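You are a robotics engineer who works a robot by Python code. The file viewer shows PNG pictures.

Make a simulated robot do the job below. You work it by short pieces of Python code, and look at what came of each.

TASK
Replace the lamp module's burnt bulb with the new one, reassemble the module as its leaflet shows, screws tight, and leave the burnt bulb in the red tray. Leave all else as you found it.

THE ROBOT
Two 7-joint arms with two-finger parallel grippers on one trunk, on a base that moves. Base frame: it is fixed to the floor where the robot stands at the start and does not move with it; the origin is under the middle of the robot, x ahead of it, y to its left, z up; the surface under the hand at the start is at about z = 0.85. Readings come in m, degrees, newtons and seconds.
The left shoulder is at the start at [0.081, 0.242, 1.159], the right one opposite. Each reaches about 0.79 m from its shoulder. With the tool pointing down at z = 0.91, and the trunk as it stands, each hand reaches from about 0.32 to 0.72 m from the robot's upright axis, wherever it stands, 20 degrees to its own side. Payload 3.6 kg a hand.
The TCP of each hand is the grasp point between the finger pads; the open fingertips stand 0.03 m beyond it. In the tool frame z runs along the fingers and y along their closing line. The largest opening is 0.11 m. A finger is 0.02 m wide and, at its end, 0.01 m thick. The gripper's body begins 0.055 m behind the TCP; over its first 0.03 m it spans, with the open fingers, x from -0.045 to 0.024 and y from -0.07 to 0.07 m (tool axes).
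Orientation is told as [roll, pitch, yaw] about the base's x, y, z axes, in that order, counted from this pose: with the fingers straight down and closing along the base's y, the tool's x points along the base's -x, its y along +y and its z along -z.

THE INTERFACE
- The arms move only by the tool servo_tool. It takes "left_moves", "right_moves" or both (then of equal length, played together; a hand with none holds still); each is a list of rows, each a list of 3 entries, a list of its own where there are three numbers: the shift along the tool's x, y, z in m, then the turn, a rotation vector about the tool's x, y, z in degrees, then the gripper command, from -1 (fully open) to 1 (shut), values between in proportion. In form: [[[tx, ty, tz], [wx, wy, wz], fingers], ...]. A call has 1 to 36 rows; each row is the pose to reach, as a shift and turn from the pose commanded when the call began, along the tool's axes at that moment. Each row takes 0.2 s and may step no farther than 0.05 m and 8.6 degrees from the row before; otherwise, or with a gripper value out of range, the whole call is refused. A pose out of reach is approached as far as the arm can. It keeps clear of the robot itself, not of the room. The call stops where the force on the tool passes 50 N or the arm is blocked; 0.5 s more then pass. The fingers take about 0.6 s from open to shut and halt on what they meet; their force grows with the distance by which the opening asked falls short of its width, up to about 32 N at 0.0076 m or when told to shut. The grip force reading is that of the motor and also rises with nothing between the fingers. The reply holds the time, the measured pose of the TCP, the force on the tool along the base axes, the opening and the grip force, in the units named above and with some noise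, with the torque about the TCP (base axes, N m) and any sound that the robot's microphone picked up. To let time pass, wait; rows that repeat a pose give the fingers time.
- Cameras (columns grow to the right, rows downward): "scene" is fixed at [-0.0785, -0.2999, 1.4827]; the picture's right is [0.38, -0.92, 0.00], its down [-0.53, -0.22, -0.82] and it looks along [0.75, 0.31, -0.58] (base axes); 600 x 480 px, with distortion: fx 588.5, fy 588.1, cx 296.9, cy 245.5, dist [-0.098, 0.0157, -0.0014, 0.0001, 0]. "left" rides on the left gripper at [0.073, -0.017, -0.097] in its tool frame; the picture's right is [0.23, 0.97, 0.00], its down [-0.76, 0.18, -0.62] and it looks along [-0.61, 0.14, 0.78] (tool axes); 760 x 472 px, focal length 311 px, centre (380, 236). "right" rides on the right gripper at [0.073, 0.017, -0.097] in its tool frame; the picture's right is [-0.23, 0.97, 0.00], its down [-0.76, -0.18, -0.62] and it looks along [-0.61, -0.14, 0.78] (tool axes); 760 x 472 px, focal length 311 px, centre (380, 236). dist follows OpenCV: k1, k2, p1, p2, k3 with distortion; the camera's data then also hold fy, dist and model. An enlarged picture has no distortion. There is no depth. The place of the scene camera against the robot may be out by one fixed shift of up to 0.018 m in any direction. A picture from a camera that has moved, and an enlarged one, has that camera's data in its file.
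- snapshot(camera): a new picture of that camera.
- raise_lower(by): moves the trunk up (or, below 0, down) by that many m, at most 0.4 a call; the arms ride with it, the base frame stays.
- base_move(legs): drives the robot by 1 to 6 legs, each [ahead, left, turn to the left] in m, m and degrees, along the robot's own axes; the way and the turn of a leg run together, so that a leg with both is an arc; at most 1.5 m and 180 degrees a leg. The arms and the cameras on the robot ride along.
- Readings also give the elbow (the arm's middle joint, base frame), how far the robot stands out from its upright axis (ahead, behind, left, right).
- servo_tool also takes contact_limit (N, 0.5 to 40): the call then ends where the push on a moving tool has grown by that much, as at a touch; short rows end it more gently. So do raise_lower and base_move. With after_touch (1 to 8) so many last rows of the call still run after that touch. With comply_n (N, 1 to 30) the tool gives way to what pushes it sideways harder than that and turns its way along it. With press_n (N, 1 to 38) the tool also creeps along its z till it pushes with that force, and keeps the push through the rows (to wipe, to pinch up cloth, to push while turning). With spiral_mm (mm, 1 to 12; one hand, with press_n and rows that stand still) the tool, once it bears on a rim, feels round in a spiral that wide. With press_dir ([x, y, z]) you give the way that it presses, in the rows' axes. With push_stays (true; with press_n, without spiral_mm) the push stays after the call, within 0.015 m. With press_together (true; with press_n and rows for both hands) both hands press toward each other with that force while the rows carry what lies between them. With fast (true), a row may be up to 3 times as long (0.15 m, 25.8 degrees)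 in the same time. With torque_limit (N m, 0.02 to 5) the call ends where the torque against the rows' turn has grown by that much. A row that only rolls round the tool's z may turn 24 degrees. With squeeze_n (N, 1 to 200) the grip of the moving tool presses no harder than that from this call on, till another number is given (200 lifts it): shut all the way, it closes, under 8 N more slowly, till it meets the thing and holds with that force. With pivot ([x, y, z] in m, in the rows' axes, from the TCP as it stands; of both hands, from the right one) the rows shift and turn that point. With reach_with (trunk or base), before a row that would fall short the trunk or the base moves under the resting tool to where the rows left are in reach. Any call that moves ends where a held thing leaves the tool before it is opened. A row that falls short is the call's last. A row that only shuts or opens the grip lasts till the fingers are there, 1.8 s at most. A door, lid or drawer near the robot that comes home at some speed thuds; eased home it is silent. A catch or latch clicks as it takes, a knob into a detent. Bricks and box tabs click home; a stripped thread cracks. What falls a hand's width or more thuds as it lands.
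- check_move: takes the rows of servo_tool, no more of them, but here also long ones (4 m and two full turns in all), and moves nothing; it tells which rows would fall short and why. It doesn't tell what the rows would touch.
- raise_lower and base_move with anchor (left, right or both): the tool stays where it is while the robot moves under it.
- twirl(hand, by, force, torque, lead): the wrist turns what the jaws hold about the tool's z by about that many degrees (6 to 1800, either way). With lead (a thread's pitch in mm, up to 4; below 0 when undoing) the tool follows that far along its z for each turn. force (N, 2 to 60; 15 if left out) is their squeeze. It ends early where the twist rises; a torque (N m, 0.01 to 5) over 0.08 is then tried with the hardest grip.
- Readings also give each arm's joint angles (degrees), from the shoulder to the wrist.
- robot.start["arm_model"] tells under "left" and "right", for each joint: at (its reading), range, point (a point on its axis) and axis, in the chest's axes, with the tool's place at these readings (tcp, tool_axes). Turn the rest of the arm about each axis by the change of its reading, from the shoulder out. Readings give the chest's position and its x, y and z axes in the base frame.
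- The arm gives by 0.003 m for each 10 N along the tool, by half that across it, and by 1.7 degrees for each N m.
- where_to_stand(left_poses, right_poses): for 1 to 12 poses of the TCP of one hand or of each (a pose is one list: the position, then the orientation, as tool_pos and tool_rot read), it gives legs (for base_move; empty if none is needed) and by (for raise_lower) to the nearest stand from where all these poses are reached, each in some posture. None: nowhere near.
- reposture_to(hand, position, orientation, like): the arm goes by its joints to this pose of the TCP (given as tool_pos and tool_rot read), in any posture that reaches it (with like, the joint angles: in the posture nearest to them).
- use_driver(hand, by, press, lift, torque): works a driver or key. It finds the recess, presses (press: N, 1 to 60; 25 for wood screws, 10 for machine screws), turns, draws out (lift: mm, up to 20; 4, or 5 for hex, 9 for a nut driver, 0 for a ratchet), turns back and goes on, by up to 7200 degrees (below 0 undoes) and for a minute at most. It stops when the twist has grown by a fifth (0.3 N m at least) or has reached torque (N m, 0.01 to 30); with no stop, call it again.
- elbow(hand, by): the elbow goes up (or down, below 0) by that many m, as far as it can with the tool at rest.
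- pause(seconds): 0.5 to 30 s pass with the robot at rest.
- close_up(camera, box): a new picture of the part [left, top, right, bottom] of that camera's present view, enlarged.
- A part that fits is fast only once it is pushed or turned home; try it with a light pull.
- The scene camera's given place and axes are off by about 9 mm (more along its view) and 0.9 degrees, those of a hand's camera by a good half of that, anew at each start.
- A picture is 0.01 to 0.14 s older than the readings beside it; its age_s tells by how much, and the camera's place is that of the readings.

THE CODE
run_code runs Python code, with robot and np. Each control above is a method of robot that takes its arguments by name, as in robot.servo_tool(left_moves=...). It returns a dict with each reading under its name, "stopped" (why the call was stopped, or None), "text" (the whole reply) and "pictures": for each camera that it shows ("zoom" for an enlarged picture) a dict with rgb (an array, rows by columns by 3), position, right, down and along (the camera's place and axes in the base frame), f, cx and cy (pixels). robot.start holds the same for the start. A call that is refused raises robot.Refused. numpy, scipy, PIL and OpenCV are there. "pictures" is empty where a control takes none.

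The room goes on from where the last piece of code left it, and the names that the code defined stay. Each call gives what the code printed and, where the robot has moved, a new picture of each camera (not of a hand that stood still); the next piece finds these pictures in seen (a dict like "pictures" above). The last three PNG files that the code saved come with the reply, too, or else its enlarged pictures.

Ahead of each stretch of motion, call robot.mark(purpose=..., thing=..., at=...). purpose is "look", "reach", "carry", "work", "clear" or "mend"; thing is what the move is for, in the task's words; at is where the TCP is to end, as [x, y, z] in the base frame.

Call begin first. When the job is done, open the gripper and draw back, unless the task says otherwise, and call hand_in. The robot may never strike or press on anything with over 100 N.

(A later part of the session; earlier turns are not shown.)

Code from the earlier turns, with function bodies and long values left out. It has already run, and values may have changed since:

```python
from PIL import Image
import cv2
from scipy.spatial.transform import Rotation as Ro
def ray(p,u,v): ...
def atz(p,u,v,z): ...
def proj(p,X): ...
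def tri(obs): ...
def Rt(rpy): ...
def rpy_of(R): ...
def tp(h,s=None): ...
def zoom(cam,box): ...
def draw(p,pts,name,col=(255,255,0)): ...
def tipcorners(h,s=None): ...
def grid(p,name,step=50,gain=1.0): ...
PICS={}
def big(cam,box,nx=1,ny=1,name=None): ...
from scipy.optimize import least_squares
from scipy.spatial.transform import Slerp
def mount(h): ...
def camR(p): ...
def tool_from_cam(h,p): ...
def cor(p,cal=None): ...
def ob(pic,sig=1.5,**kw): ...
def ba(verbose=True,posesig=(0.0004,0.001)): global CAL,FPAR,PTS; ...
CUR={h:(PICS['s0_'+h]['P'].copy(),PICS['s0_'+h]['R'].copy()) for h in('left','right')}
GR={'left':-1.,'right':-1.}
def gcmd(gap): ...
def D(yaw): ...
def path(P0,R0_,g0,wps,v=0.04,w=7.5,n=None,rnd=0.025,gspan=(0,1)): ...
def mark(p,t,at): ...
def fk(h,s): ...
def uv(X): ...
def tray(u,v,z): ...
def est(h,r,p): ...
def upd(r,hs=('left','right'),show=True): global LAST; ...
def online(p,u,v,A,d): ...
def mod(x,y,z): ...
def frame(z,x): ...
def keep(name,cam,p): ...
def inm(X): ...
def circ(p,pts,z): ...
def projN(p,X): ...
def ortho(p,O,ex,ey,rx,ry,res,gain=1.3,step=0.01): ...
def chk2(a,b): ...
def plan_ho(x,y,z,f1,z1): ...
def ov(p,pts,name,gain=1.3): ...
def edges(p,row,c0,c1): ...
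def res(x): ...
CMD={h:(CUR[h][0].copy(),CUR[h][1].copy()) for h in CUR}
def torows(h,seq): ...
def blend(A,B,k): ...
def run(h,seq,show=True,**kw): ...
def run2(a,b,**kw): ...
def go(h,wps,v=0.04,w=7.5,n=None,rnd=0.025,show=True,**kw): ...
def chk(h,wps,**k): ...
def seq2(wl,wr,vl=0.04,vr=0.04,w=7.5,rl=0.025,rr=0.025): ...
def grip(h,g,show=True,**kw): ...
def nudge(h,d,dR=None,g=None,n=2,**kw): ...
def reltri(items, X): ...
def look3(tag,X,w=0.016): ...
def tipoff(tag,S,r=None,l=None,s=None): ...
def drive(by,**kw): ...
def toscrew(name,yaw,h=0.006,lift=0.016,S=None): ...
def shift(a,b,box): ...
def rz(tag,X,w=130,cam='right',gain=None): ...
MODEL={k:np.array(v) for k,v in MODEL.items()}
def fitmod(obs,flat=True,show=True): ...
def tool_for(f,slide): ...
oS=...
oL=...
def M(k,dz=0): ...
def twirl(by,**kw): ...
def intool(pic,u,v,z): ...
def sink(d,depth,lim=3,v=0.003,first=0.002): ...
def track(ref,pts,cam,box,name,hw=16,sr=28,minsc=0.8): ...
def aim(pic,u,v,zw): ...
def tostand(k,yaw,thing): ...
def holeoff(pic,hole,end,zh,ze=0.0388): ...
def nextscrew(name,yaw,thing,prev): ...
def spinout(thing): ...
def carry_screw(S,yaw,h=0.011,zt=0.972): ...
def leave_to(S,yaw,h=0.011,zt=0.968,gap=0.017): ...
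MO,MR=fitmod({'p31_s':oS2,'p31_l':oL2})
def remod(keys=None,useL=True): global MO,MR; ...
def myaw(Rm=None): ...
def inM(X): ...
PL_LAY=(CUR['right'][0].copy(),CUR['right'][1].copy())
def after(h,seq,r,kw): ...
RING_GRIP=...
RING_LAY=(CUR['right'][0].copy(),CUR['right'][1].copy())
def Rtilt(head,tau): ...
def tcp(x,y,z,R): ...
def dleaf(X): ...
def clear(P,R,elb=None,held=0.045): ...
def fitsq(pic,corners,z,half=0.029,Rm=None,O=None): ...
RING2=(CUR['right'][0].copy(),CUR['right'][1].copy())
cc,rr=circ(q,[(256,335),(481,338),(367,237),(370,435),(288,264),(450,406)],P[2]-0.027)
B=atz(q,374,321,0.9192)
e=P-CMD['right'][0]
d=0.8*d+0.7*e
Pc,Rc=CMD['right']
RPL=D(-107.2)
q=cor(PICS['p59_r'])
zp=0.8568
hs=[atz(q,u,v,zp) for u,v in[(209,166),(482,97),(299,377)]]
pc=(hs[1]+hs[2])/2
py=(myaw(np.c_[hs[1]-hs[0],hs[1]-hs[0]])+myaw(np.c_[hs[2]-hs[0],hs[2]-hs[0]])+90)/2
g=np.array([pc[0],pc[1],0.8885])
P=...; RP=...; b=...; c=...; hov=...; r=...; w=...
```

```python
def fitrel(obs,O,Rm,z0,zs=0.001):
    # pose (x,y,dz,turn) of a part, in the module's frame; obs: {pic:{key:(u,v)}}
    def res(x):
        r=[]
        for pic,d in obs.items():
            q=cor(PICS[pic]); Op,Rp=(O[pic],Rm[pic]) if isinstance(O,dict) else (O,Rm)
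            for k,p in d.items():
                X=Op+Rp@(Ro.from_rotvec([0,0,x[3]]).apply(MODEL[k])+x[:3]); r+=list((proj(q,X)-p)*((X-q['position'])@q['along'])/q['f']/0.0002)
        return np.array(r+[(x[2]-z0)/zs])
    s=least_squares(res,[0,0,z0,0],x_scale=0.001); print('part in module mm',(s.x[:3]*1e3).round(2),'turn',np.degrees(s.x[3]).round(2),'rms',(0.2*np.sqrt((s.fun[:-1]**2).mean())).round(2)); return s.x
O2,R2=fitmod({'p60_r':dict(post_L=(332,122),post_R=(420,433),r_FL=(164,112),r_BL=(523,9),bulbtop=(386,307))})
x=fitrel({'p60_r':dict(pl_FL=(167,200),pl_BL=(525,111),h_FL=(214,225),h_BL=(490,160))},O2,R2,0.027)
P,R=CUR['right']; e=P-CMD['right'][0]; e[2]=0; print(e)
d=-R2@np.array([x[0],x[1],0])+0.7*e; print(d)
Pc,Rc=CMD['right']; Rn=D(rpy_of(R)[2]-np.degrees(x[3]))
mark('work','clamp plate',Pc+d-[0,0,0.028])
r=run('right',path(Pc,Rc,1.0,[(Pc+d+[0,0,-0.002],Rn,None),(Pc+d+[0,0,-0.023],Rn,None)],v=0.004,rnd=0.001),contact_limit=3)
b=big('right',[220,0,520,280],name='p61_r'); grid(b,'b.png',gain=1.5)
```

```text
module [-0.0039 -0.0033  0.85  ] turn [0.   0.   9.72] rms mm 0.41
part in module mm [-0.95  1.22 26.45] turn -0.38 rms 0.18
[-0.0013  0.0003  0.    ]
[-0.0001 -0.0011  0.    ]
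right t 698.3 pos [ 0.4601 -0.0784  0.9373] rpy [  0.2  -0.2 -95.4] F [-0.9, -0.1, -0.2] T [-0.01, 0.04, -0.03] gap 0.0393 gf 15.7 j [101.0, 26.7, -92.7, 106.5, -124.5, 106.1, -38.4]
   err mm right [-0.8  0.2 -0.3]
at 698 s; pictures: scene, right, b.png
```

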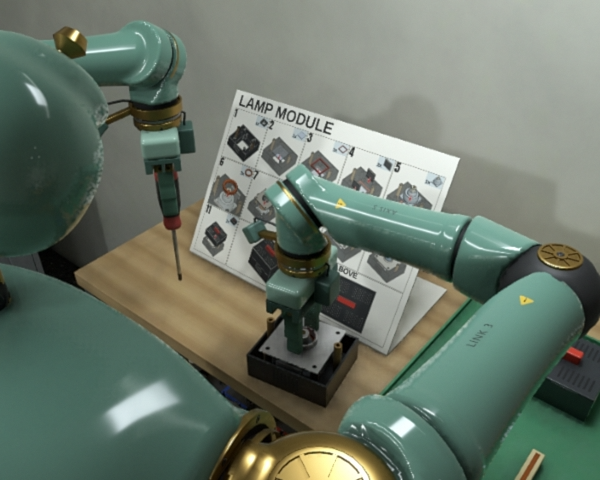

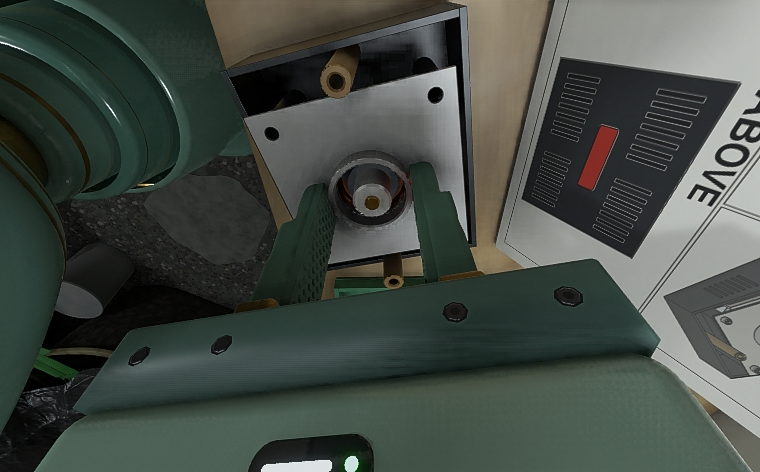

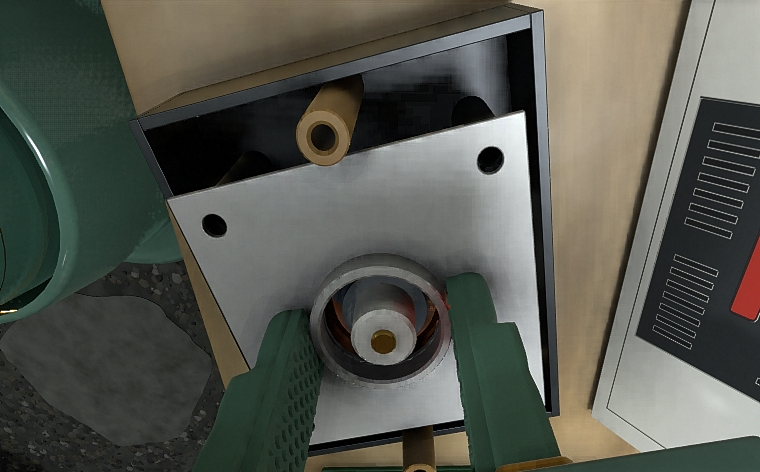

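```python
O2,R2=fitmod({'p61_r':dict(post_L=(322,137),r_FL=(130,121),r_BL=(543,10),r_BR=(560,415),bulbtop=(383,343))})
x=fitrel({'p61_r':dict(pl_FL=(167,200),pl_BL=(525,111),h_FL=(214,225),h_BL=(490,160))},O2,R2,0.004)
c=big('scene',[230,300,370,412],name='p61_s'); grid(c,'c.png',gain=1.3)
a=big('left',[90,120,270,280],name='p61_l'); grid(a,'a.png',gain=1.3)
P,R=CUR['right']; e=P-CMD['right'][0]; e[2]=0; print(e)
```

```text
module [-0.0035 -0.0028  0.85  ] turn [0.   0.   9.85] rms mm 0.28
part in module mm [-0.81 -0.35  3.81] turn 0.13 rms 0.18
[-0.0004  0.0001  0.    ]
at 698 s; pictures: c.png, a.png
```

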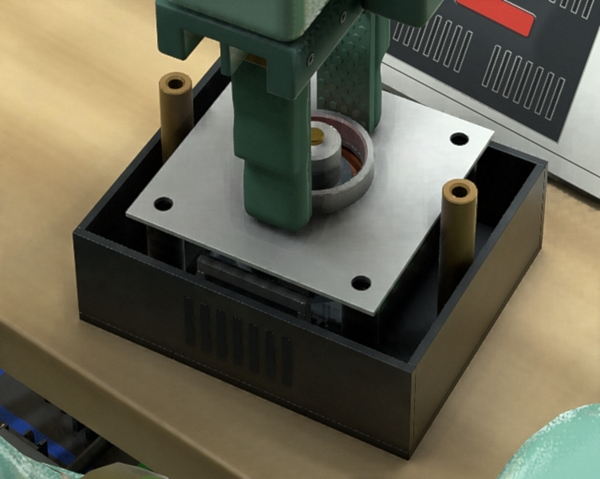

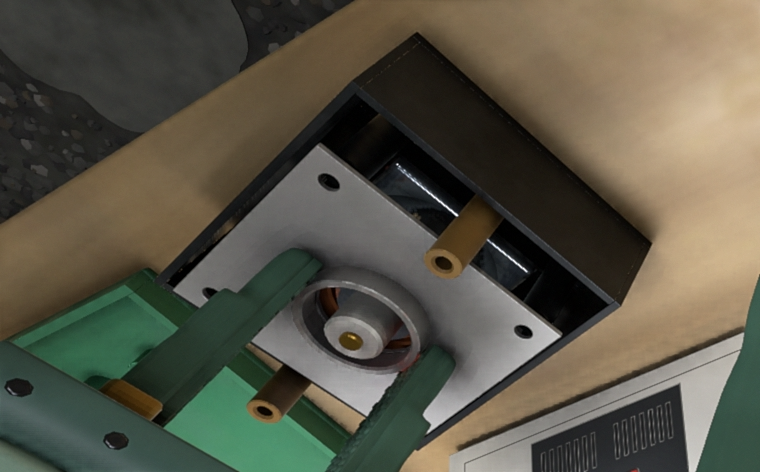

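```python
d=-0.7*(R2@np.array([x[0],x[1],0]))+0.7*e
r=sink(d,0.009,lim=3.5,v=0.002,first=0.0005)
b=big('right',[220,0,520,280],name='p62_r'); grid(b,'b.png',gain=1.5)
def holes(tag):
    ims=[]
    for k in('h_FL','h_BL','h_FR','h_BR'):
        X=M(k); col=[]
        for cam in('right','scene'):
            p=keep('tmp',cam,robot.snapshot(camera=cam)['pictures'][cam]); u,v=proj(cor(p),X); W,H=(760,472) if cam!='scene' else (600,480); hw,hh=W/12,H/12
            if not(0<=u<W and 0<=v<H): col.append(np.zeros((280,280,3),np.uint8)); continue
            u=np.clip(u,hw,W-hw); v=np.clip(v,hh,H-hh); z=big(cam,[u-hw,v-hh,u+hw,v+hh],name='tmp2'); c=proj(cor(z),X); s_=1.5 if cam=='right' else 4
            g=cv2.warpAffine(np.ascontiguousarray(z['rgb']),np.array([[s_,0,140-s_*c[0]],[0,s_,140-s_*c[1]]]),(280,280),flags=cv2.INTER_CUBIC); col.append((255*(g/255.)**0.45).astype(np.uint8))
        ims.append(np.vstack(col))
    Image.fromarray(np.hstack(ims)).save(tag+'.png')
holes('h1')
```

```text
right t 699.8 pos [ 0.4599 -0.0785  0.9329] rpy [  0.2  -0.2 -95.4] F [-0.2, 0.0, -0.2] T [0.01, 0.01, -0.02] gap 0.0393 gf 15.5 j [100.6, 26.7, -93.0, 106.5, -124.8, 105.6, -38.2]
STOPPED: stopped in row 5 (right hand): the force on the tool changed by as much as was asked; the commanded pose now lies on the row's line, as far along as the tool got
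  >> ["stopped in row 5 (right hand): the force on the tool changed by as much as was asked; the commanded pose now lies on the row's line, as far along as the tool got"]
at 700 s; pictures: scene, right, b.png, h1.png
```

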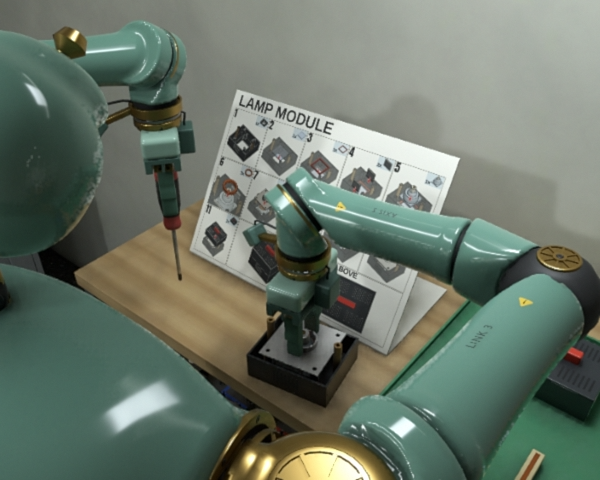

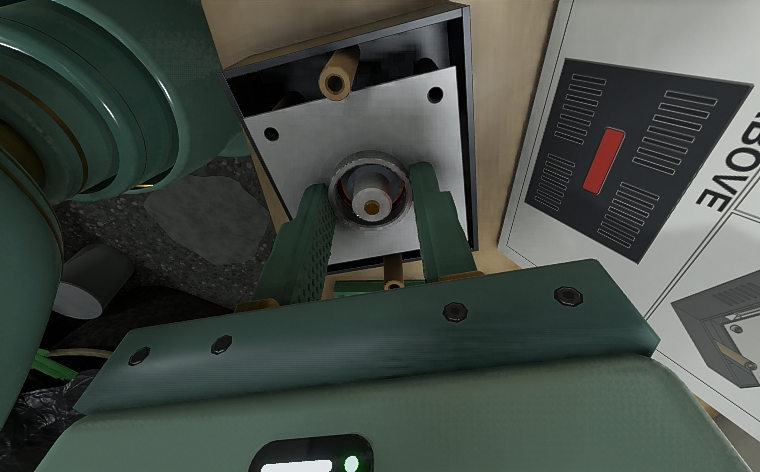

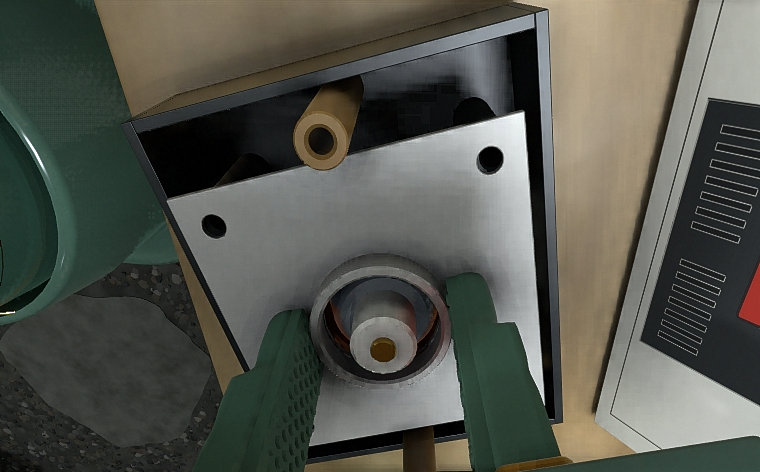

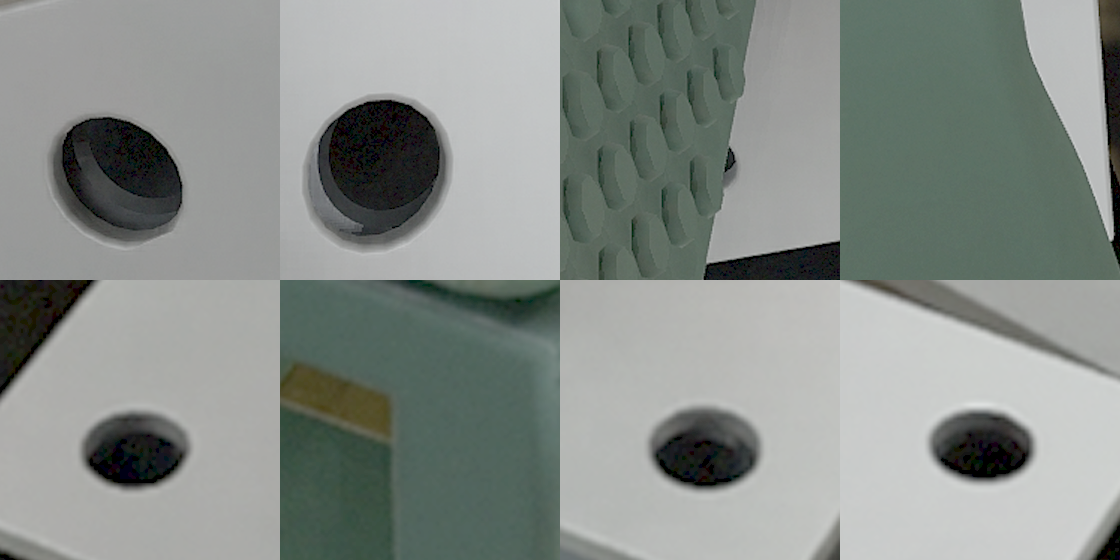

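```python
O2,R2=fitmod({'p62_r':dict(post_L=(320,140),r_FL=(123,124),r_BL=(549,9),r_BR=(564,422),bulbtop=(383,350))})
x=fitrel({'p62_r':dict(pl_FL=(167,200),pl_BL=(525,111),h_FL=(214,226),h_BL=(490,160))},O2,R2,0.0)
P=CUR['right'][0].copy()
mark('clear','clamp plate',P+[0,0,0.04]); grip('right',gcmd(0.052),show=False)
def pickscrew(k,yaw,thing,g0):
    S=PTS[k].copy(); P,R=CMD['right']; R1=D(yaw); t=S+[0,0,0.03+0.011]
    w=[(np.array([P[0],P[1],0.968]),None,g0),(np.array([*(0.55*P+0.45*t)[:2],0.968]),Slerp([0,1],Ro.from_matrix([R,R1]))(0.5).as_matrix(),g0),(t+[0,0,0.045],R1,gcmd(0.018)),(t,R1,gcmd(0.017))]
    c=chk('right',w,v=0.03); print(c)
    if c.startswith('every'):
        mark('reach',thing,S+[0,0,0.03]); go('right',w,v=0.03,rnd=0.015); rz('f1',S+[0,0,0.004],w=140)
pickscrew('st1',-75,'screw for back left hole',gcmd(0.052))
c=big('scene',[230,300,370,412],name='p63_s'); grid(c,'c.png',gain=1.3)
a=big('left',[90,120,270,280],name='p63_l'); grid(a,'a.png',gain=1.3)
```

```text
module [-0.0035 -0.0026  0.85  ] turn [0.   0.   9.91] rms mm 0.33
part in module mm [-1.05 -0.71 -0.47] turn 0.14 rms 0.14
every row is in reach
right t 703.1 pos [ 0.413  -0.2245  0.9009] rpy [ -0.4   0.2 -75.3] F [0.5, 1.6, 0.3] T [-0.03, -0.01, -0.02] gap 0.02 gf 0.4 j [100.7, 55.4, -99.9, 124.6, -125.4, 98.2, -65.2]
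   err mm right [-0.4 -1.2 -2.5]
f1 predicted pixel 383.0 239.9
at 703 s; pictures: scene, right, f1.png, c.png, a.png
```

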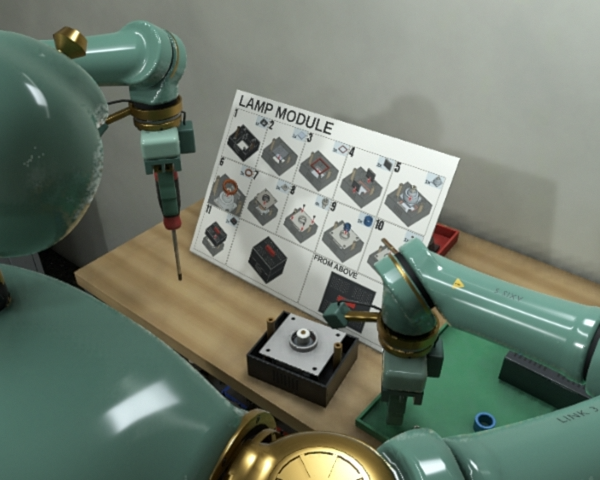

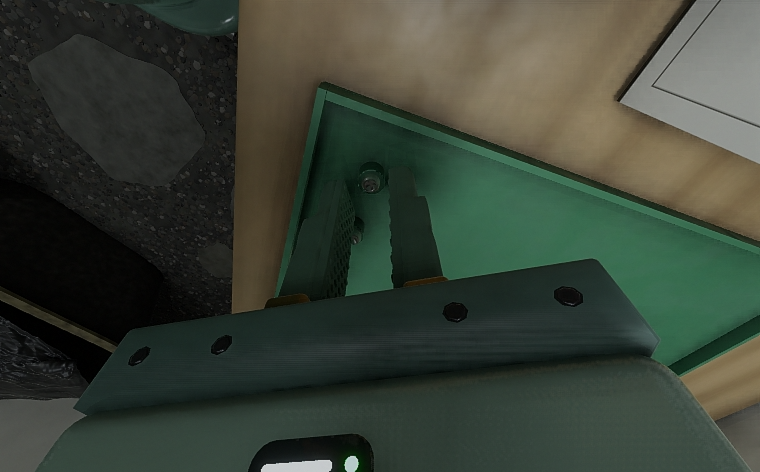

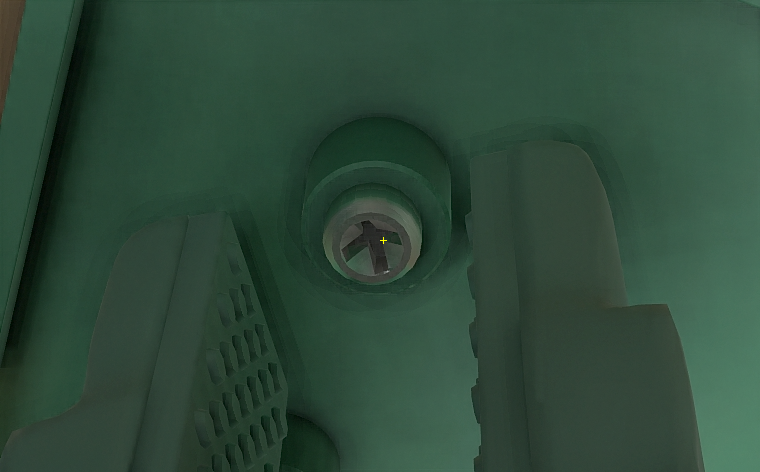

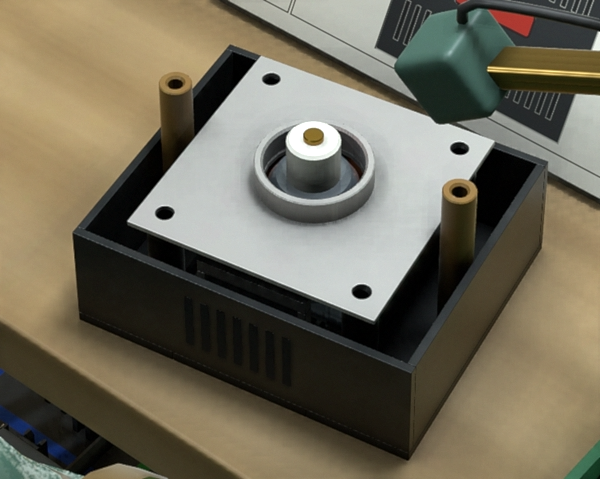

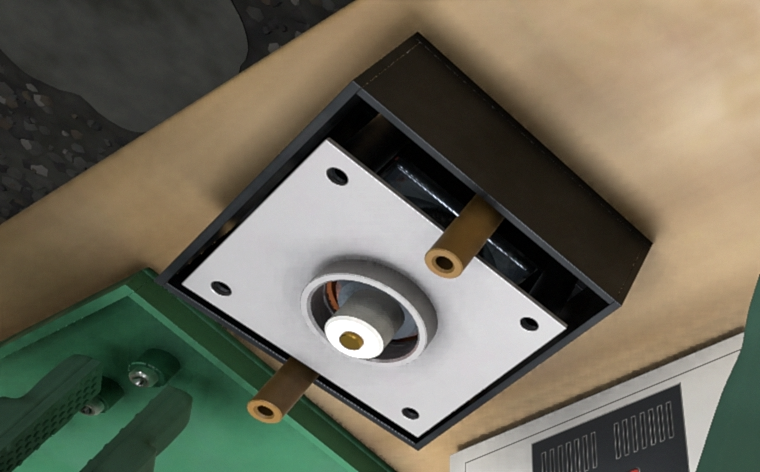

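```python
def platerel(ps,pl,ms,ml,cs,cl):
    Os,Rs=fitmod({ps:ms},show=False); Ol,Rl=fitmod({pl:ml},show=False)
    return fitrel({ps:cs,pl:cl},{ps:Os,pl:Ol},{ps:Rs,pl:Rl},0,0.002)
sub=lambda d,f:{k:v for k,v in d.items() if k.startswith(f)}
print('assembled:'); x0=platerel('p29_s','p29_l',sub(oS['p29_s'],('po','r_')),sub(oL['p29_l'],('po','r_')),sub(oS['p29_s'],'pl'),sub(oL['p29_l'],'pl'))
oS3=dict(post_L=(176,83),post_R=(460,191),r_FL=(73,231),r_FR=(413,371),r_BR=(547,160)); oL3=dict(post_L=(443,263),post_R=(265,411),r_FL=(356,80),r_FR=(154,281),r_BL=(621,306))
print('now:'); x1=platerel('p63_s','p63_l',oS3,oL3,dict(pl_FL=(127,222),pl_FR=(375,321),pl_BR=(495,142)),dict(pl_FL=(327,138),pl_FR=(181,283),pl_BL=(567,326)))
remod()
def grabscrew(u,v,thing):
    d=aim('f1',u,v,0.8667); e=CUR['right'][0]-CMD['right'][0]; e[2]=0
    d=0.8*d+0.7*e; Pc,Rc=CMD['right']; Rv=D(rpy_of(Rc)[2]); z=Pc[2]-(CUR['right'][0][2]-0.8924)
    r=run('right',path(Pc,Rc,GR['right'],[(Pc+d+[0,0,-0.002],Rv,gcmd(0.0128)),(np.array([*(Pc+d)[:2],min(z,0.8924)-0.003]),Rv,gcmd(0.0128))],v=0.0025,rnd=0.0005),contact_limit=2.5)
    h=CUR['right'][0][2]-0.8924; print('tips over stand',h)
    if abs(h)<0.0018:
        mark('work',thing,CUR['right'][0]); grip('right',1.0,squeeze_n=14)
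    rz('f2',CUR['right'][0]-[0,0,0.027],w=126)
grabscrew(373,248,'screw for back left hole')
```

```text
assembled:
part in module mm [ 0.75  1.2  -0.51] turn 0.11 rms 0.17
now:
part in module mm [-0.62 -0.33 -0.62] turn 0.3 rms 0.17
module [-0.003  -0.0017  0.85  ] turn 9.63 n 13 res [0.1 0.2 0.2 0.2 0.1 0.1 0.2 0.1 0.1 0.  0.4 0.2 0.2]
offset mm tool [ 0.48 -0.16  0.  ]
right t 704.7 pos [ 0.412  -0.2231  0.8942] rpy [  0.1   0.3 -75.3] F [-0.1, 0.5, 2.1] T [0.04, -0.01, 0.04] gap 0.0135 gf 0.2 j [99.7, 55.4, -100.2, 124.9, -126.4, 97.1, -64.3]
STOPPED: stopped in row 6 (right hand): the force on the tool changed by as much as was asked; the commanded pose now lies on the row's line, as far along as the tool got
  >> ["stopped in row 6 (right hand): the force on the tool changed by as much as was asked; the commanded pose now lies on the row's line, as far along as the tool got"]
tips over stand 0.001830793793526131
f2 predicted pixel 385.2 238.0
at 705 s; pictures: scene, right, f2.png
```

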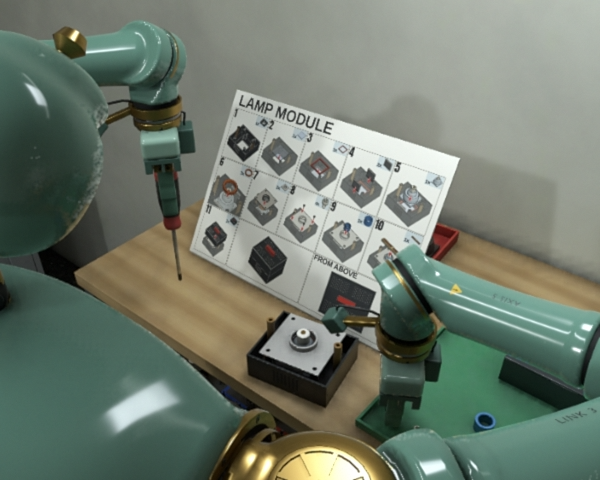

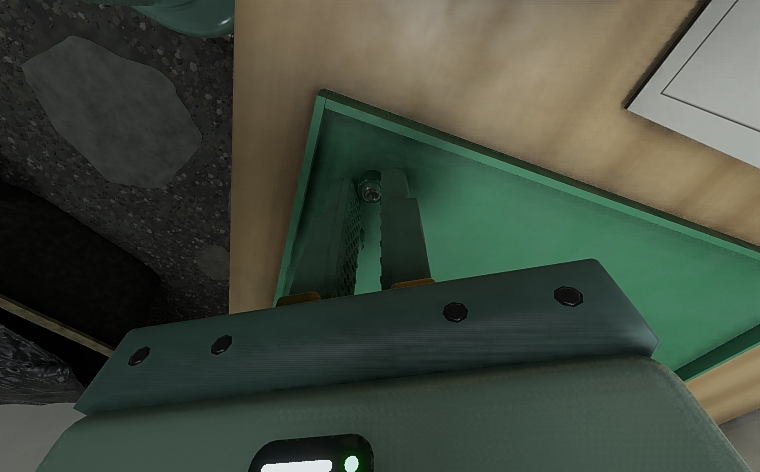

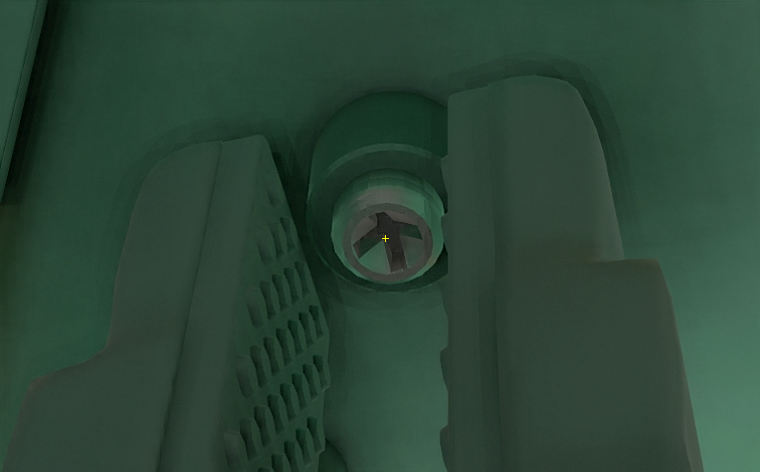

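```python
def tohole(k,yaw,thing):
    S=M(k)+MR@[-0.0008,-0.0009,0]; S[2]=0.900; S=S+D(yaw)@[0.0002,0.0004,0]
    w=carry_screw(S,yaw,h=0.013); c=chk('right',w,v=0.028); print(c)
    if c.startswith('every'):
        mark('carry',thing,S+[0,0,0.034]); go('right',w,v=0.028,rnd=0.012); rz('f3',S,w=126); rz('f3s',S+[0,0,0.004],w=100,cam='scene')
mark('work','screw for back left hole',CUR['right'][0]); r=grip('right',1.0,squeeze_n=14)
rz('f2',CUR['right'][0]-[0,0,0.027],w=126)
if 0.006<r['right_finger_gap']<0.01: tohole('h_BL',0,'screw for back left hole')
```

```text
right t 705.3 pos [ 0.4121 -0.2236  0.8942] rpy [  0.1   0.3 -75.3] F [0.8, 1.3, 1.3] T [-0.03, -0.01, 0.01] gap 0.0083 gf 21.2 j [99.7, 55.5, -100.2, 124.9, -126.4, 97.1, -64.3]
f2 predicted pixel 385.2 238.0
every row is in reach
right t 708.7 pos [ 0.5021 -0.0469  0.9432] rpy [-0.1  0.1 -0.1] F [-0.2, -0.6, 0.5] T [0.04, -0.01, 0.0] gap 0.0082 gf 21.4 j [108.9, 17.9, -101.8, 92.3, -111.9, 96.7, -136.3]
   err mm right [ 2.1 -0.9  0.2]
f3 predicted pixel 383.3 238.9
f3s predicted pixel 301.3 239.5
at 709 s; pictures: scene, right, f2.png, f3.png, f3s.png
```

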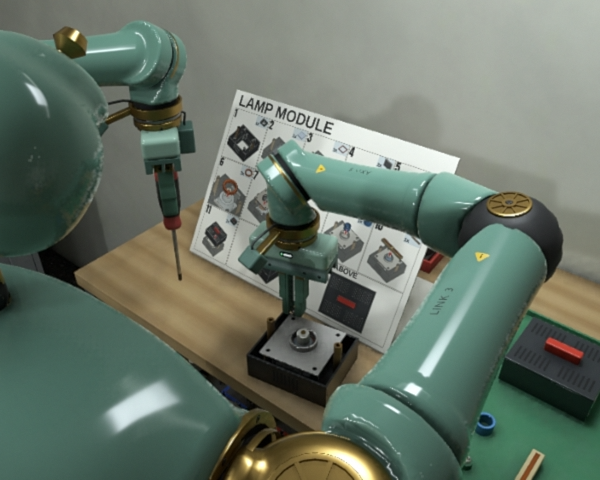

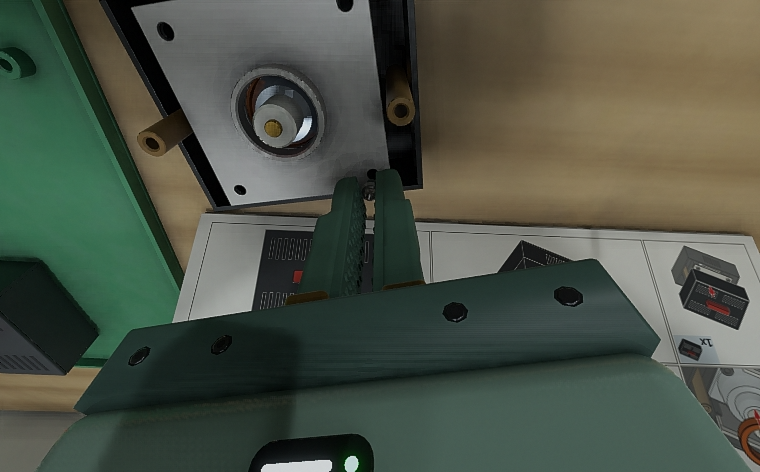

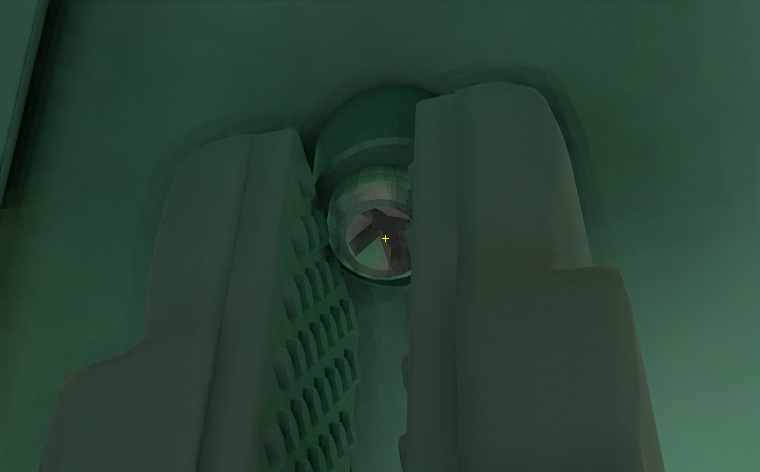

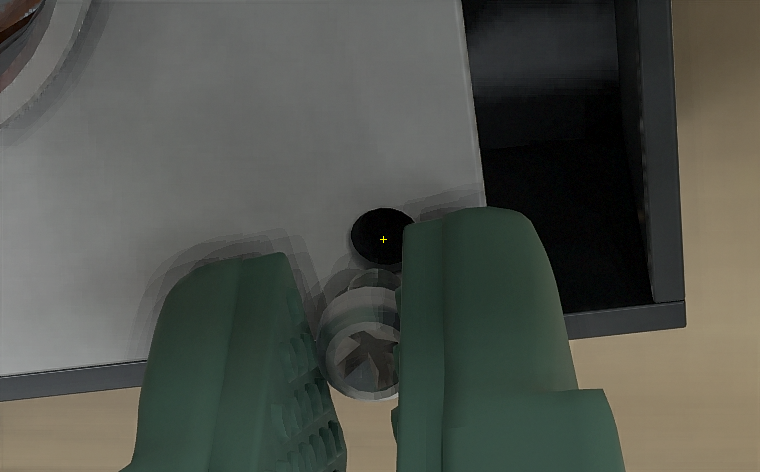

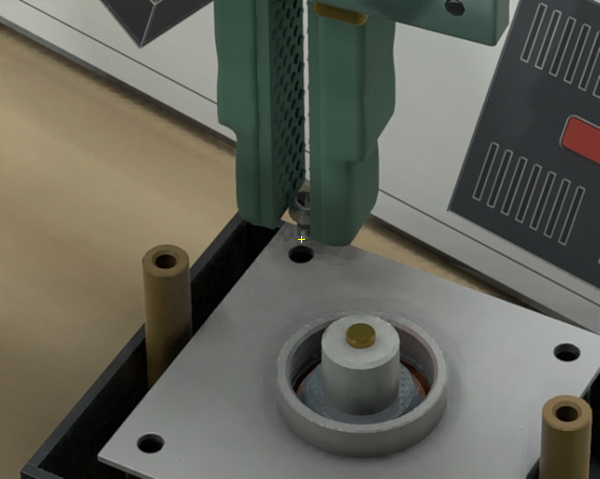

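```python
print(intool('f3',369,360,0.0258),[intool('f3',375,290,z) for z in(0.036,0.037,0.038)])
ZE=0.0368
d=holeoff('f3',(384,239),(375,290),0.900,ze=ZE)
e=CUR['right'][0]-CMD['right'][0]; e[2]=0; bias=MR@[0.0004,0.0004,0]; print(d,e)
r=nudge('right',d+bias+0.7*e+[0,0,-0.0045],n=2)
S=M('h_BL'); rz('f3',S,w=126)
```

```text
[ 0.0007 -0.0002  0.0258] [array([0.0012, 0.0002, 0.036 ]), array([0.0007, 0.0001, 0.037 ]), array([ 0.0002, -0.0001,  0.038 ])]
hole-end mm [1.21 0.94 6.43]
[-0.0012  0.0009  0.    ] [ 0.0014 -0.0006  0.    ]
right t 709.4 pos [ 0.5011 -0.0448  0.9402] rpy [-0.1  0.1 -0.2] F [-0.3, 1.0, 0.3] T [0.02, 0.0, 0.04] gap 0.0082 gf 21.0 j [108.4, 17.6, -101.9, 92.2, -112.2, 96.3, -135.8]
   err mm right [0.2 0.6 1.6]
f3 predicted pixel 380.9 238.4
at 709 s; pictures: scene, right, f3.png
```

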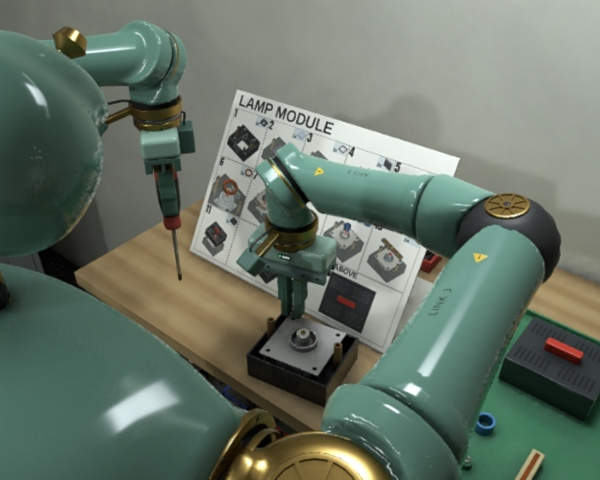

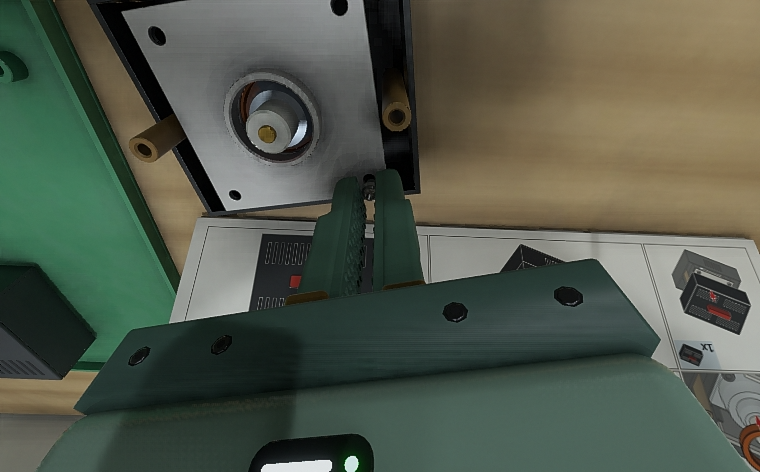

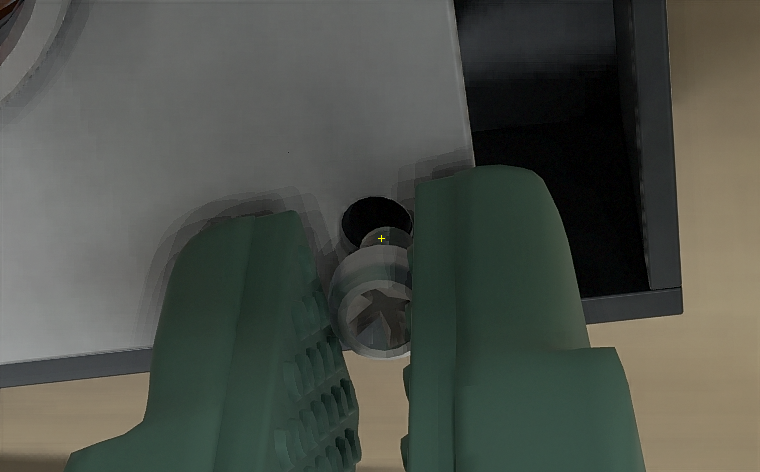

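```python
d=holeoff('f3',(376,228),(387,248),0.900,ze=ZE); e=CUR['right'][0]-CMD['right'][0]; e[2]=0
mark('work','screw back left',CUR['right'][0]-[0,0,0.007])
r=sink(0.6*(d+bias)+0.7*e,0.0095,lim=4,v=0.0022,first=0.0005)
print('tips over plate',CUR['right'][0][2]-0.93)
rz('f4',S,w=126); rz('f4s',S+[0,0,0.004],w=100,cam='scene')
```

```text
hole-end mm [ 0.27 -0.98  3.38]
right t 711.0 pos [ 0.4992 -0.0449  0.9338] rpy [-0.1  0.1 -0.2] F [-0.4, 0.0, -1.7] T [0.0, -0.04, -0.01] gap 0.0082 gf 21.6 j [107.8, 17.6, -102.2, 92.6, -112.6, 95.6, -135.1]
STOPPED: stopped in row 5 (right hand): the force on the tool changed by as much as was asked; the commanded pose now lies on the row's line, as far along as the tool got
  >> ["stopped in row 5 (right hand): the force on the tool changed by as much as was asked; the commanded pose now lies on the row's line, as far along as the tool got"]
tips over plate 0.0038206533126309283
f4 predicted pixel 384.8 238.4
f4s predicted pixel 301.8 241.8
at 711 s; pictures: scene, right, f4.png, f4s.png
```

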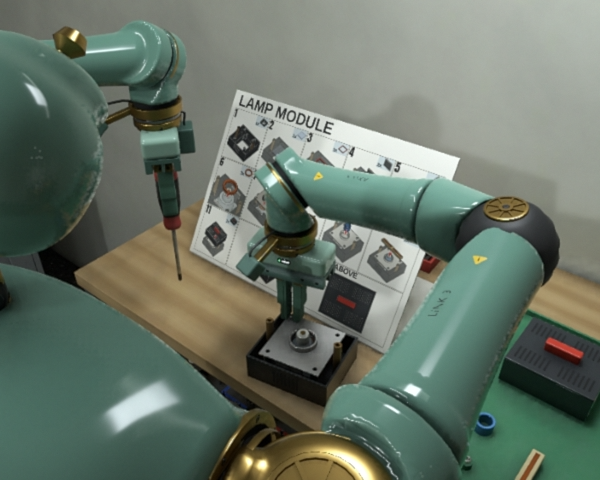

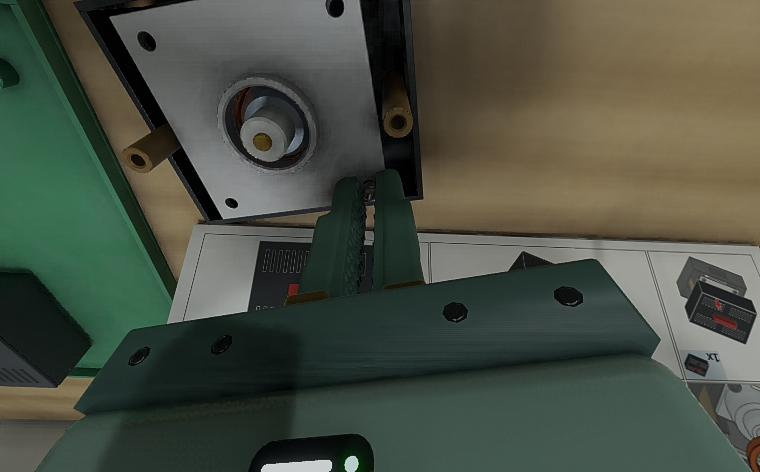

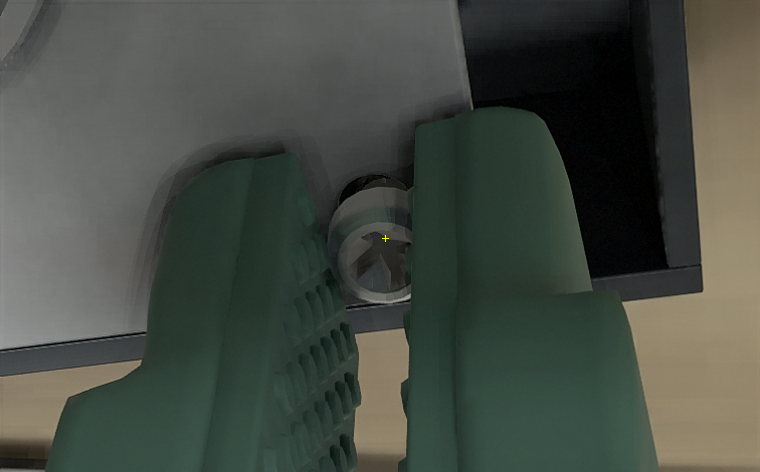

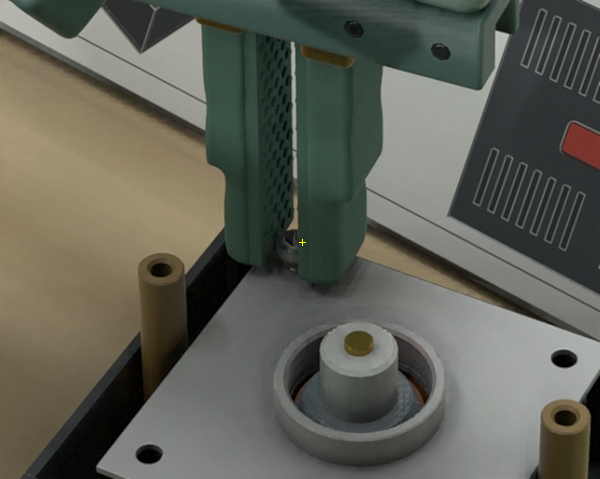

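```python
import inspect
S=M('h_BL'); print(S, inm(S))
rz('t0',S+[0,0,0.004],w=126); rz('t0s',S+[0,0,0.004],w=100,cam='scene')
mark('work','first screw',CUR['right'][0]-[0,0,0.002])
r=twirl(1000,force=12,lead=0.7)
print(r['text'])
rz('t1',S+[0,0,0.004],w=126)
remod()
```

```text
[ 0.501  -0.0456  0.9   ] [0.0264 0.0397 0.9   ]
t0 predicted pixel 383.5 239.3
t0s predicted pixel 301.8 241.8
right t 757.1 pos [ 0.4994 -0.0458  0.934 ] rpy [ 0.4 -0.2 79.4] F [0.8, 0.6, -0.4] T [0.02, 0.04, -0.01] gap 0.0147 gf 0.2 j [95.2, 18.8, -85.8, 92.6, -131.9, 113.0, 137.0]
  >> ['fingers rolled: 1000.0', 'strokes: 6']
time: 757.1
left_tool_pos: [0.5153, 0.1534, 1.0665]
left_tool_rot: [0.2, 0.2, -54.9]
left_ft_force: [-0.8, 0.8, -1.1]
left_mean force: [-0.16, -0.23, -1.24]
left_torque: [0.0, -0.02, -0.01]
left_finger_gap: 0.029
left_grip_force: 32.6
left_joint angles: [123.7, 32.8, -100.7, 94.3, 144.9, -110.7, 40.7]
left_elbow: [0.348, 0.3871, 1.2448]
right_tool_pos: [0.5002, -0.046, 0.9337]
right_tool_rot: [0.4, -0.1, 79.4]
right_ft_force: [0.8, 0.6, -0.4]
right_mean force: [-0.04, -0.23, 0.11]
right_torque: [0.02, 0.04, -0.01]
right_finger_gap: 0.0147
right_grip_force: 0.2
right_joint angles: [95.2, 18.8, -85.8, 92.6, -131.9, 113.0, 137.0]
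right_elbow: [0.3929, -0.3158, 1.1107]
trunk travel left (down, up): [-0.258, 0.505]
robot x, y, heading: [0.0033, 0.0002, -0.1]
stands out: [0.575, 0.27, 0.456, 0.375]
chest position: [0.0672, 0.0004, 1.1445]
chest axes: [[0.982, 0.0, -0.1888], [0.0, 1.0, -0.0001], [0.1888, 0.0001, 0.982]]
fingers rolled: 1000.0
strokes: 6
t1 predicted pixel 384.1 237.1
module [-0.0056 -0.002   0.85  ] turn 6.74 n 9 res [ 0.3  0.1  0.1 11.   0.2  0.1  0.1  0.2  0.1]
at 757 s; pictures: scene, right, t0.png, t0s.png, t1.png
```

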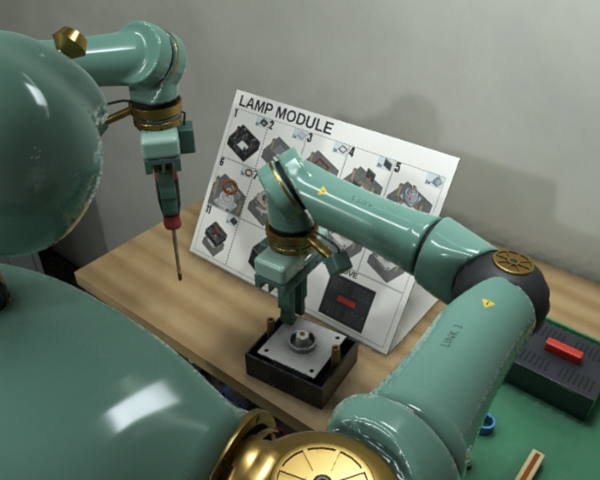

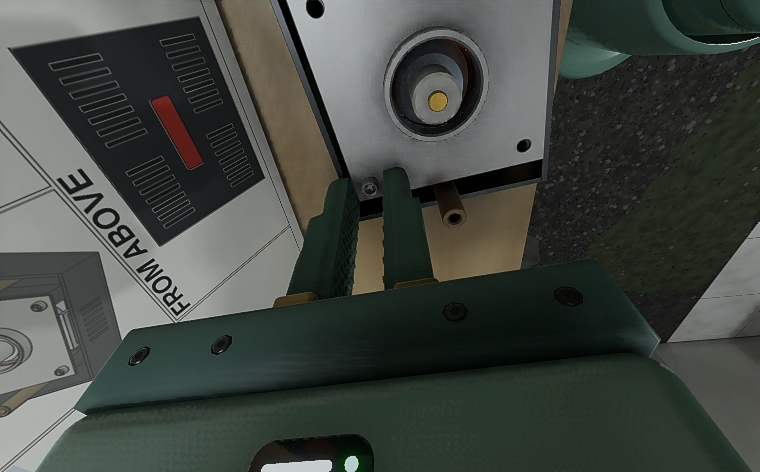

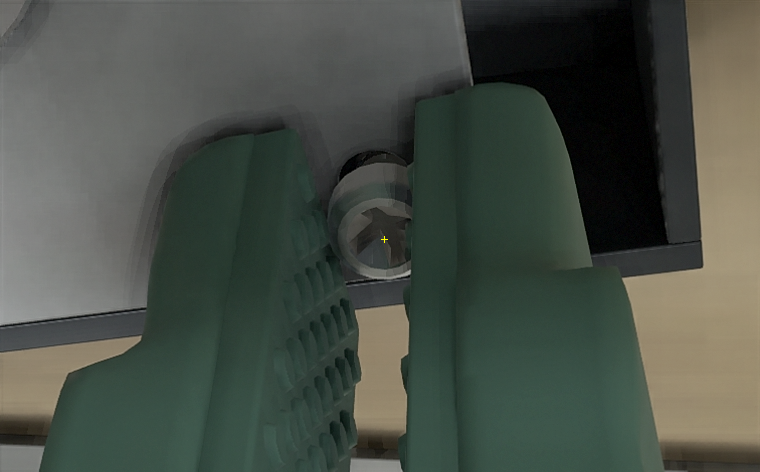

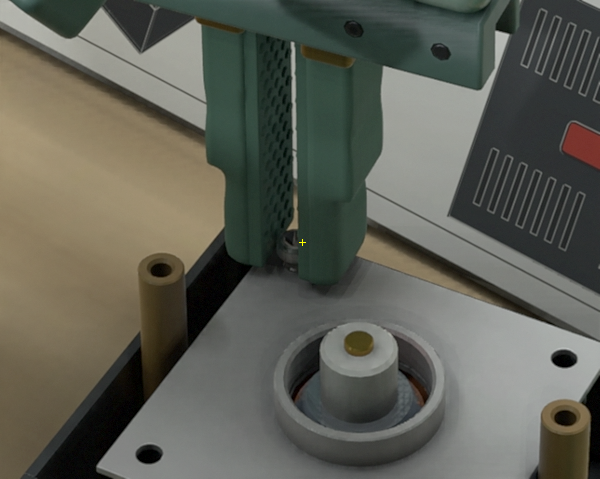

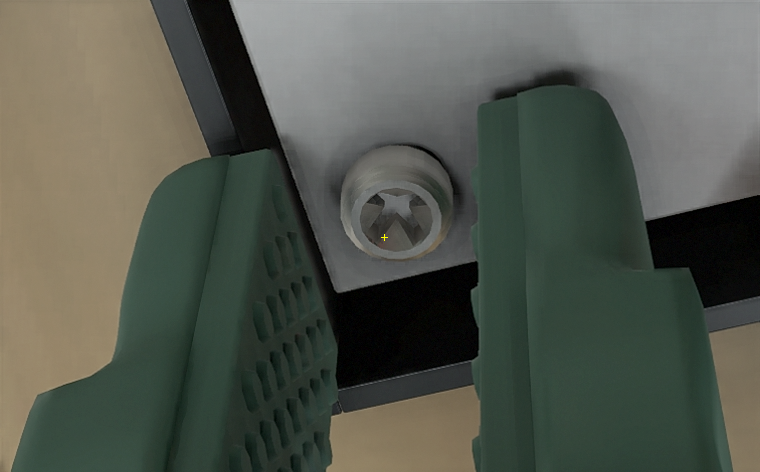

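```python
S=M('h_BL'); print(S, inm(S))
rz('t1s',S+[0,0,0.004],w=100,cam='scene'); rz('t1l',S+[0,0,0.004],w=126,cam='left')
```

```text
[ 0.5    -0.0472  0.9   ] [0.0259 0.0379 0.9   ]
t1s predicted pixel 300.1 240.5
t1l predicted pixel 383.1 239.5
at 757 s; pictures: t1s.png, t1l.png
```

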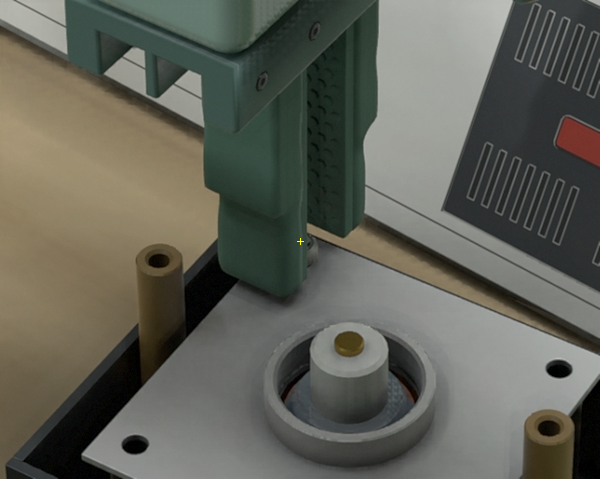

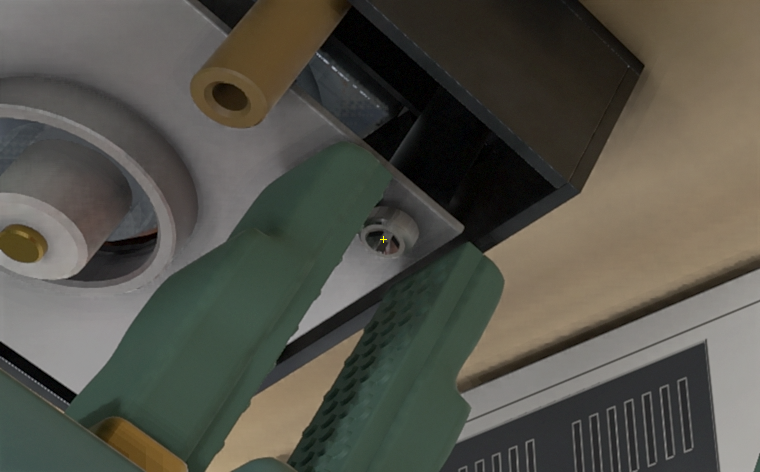

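```python
X,e=tri([(cor(PICS['t1']),400,220),(cor(PICS['t1l']),383,240)]); print(X,inm(X),e)
# head size in tool frame before/after
for pic,(c,w) in {'t0':((383,238),92),'t1':((400,220),85)}.items():
    p=PICS[pic]; print(pic,[ (z,(intool(pic,*c,z)*1e3).round(2), round(np.linalg.norm(intool(pic,c[0]-w/2,c[1],z)-intool(pic,c[0]+w/2,c[1],z))*1e3,2)) for z in (0.027,0.029,0.031)])
```

```text
[ 0.4995 -0.0468  0.9045] [0.0253 0.0382 0.9045] [0.0004497499405198932, 0.0004497499405200526]
t0 [(0.027, array([-0.09, -0.22, 27.  ]), np.float64(7.28)), (0.029, array([-1.24, -0.56, 29.  ]), np.float64(7.39)), (0.031, array([-2.39, -0.9 , 31.  ]), np.float64(7.5))]
t1 [(0.027, array([ 2.57,  0.35, 27.  ]), np.float64(6.65)), (0.029, array([ 1.46,  0.02, 29.  ]), np.float64(6.75)), (0.031, array([ 0.35, -0.31, 31.  ]), np.float64(6.85))]
at 757 s; pictures: none, as the robot has not moved
```

```python
for k in ('st1','st2','st3','st4'): print(k,PTS[k].round(4))
rz('st',(PTS['st2']+PTS['st3'])/2,w=150,cam='scene')
```

```text
st1 [ 0.4134 -0.2233  0.8625]
st2 [ 0.4026 -0.2576  0.8624]
st3 [ 0.3918 -0.292   0.8625]
st4 [ 0.381  -0.3265  0.8625]
st predicted pixel 298.4 305.6
at 757 s; pictures: st.png
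```

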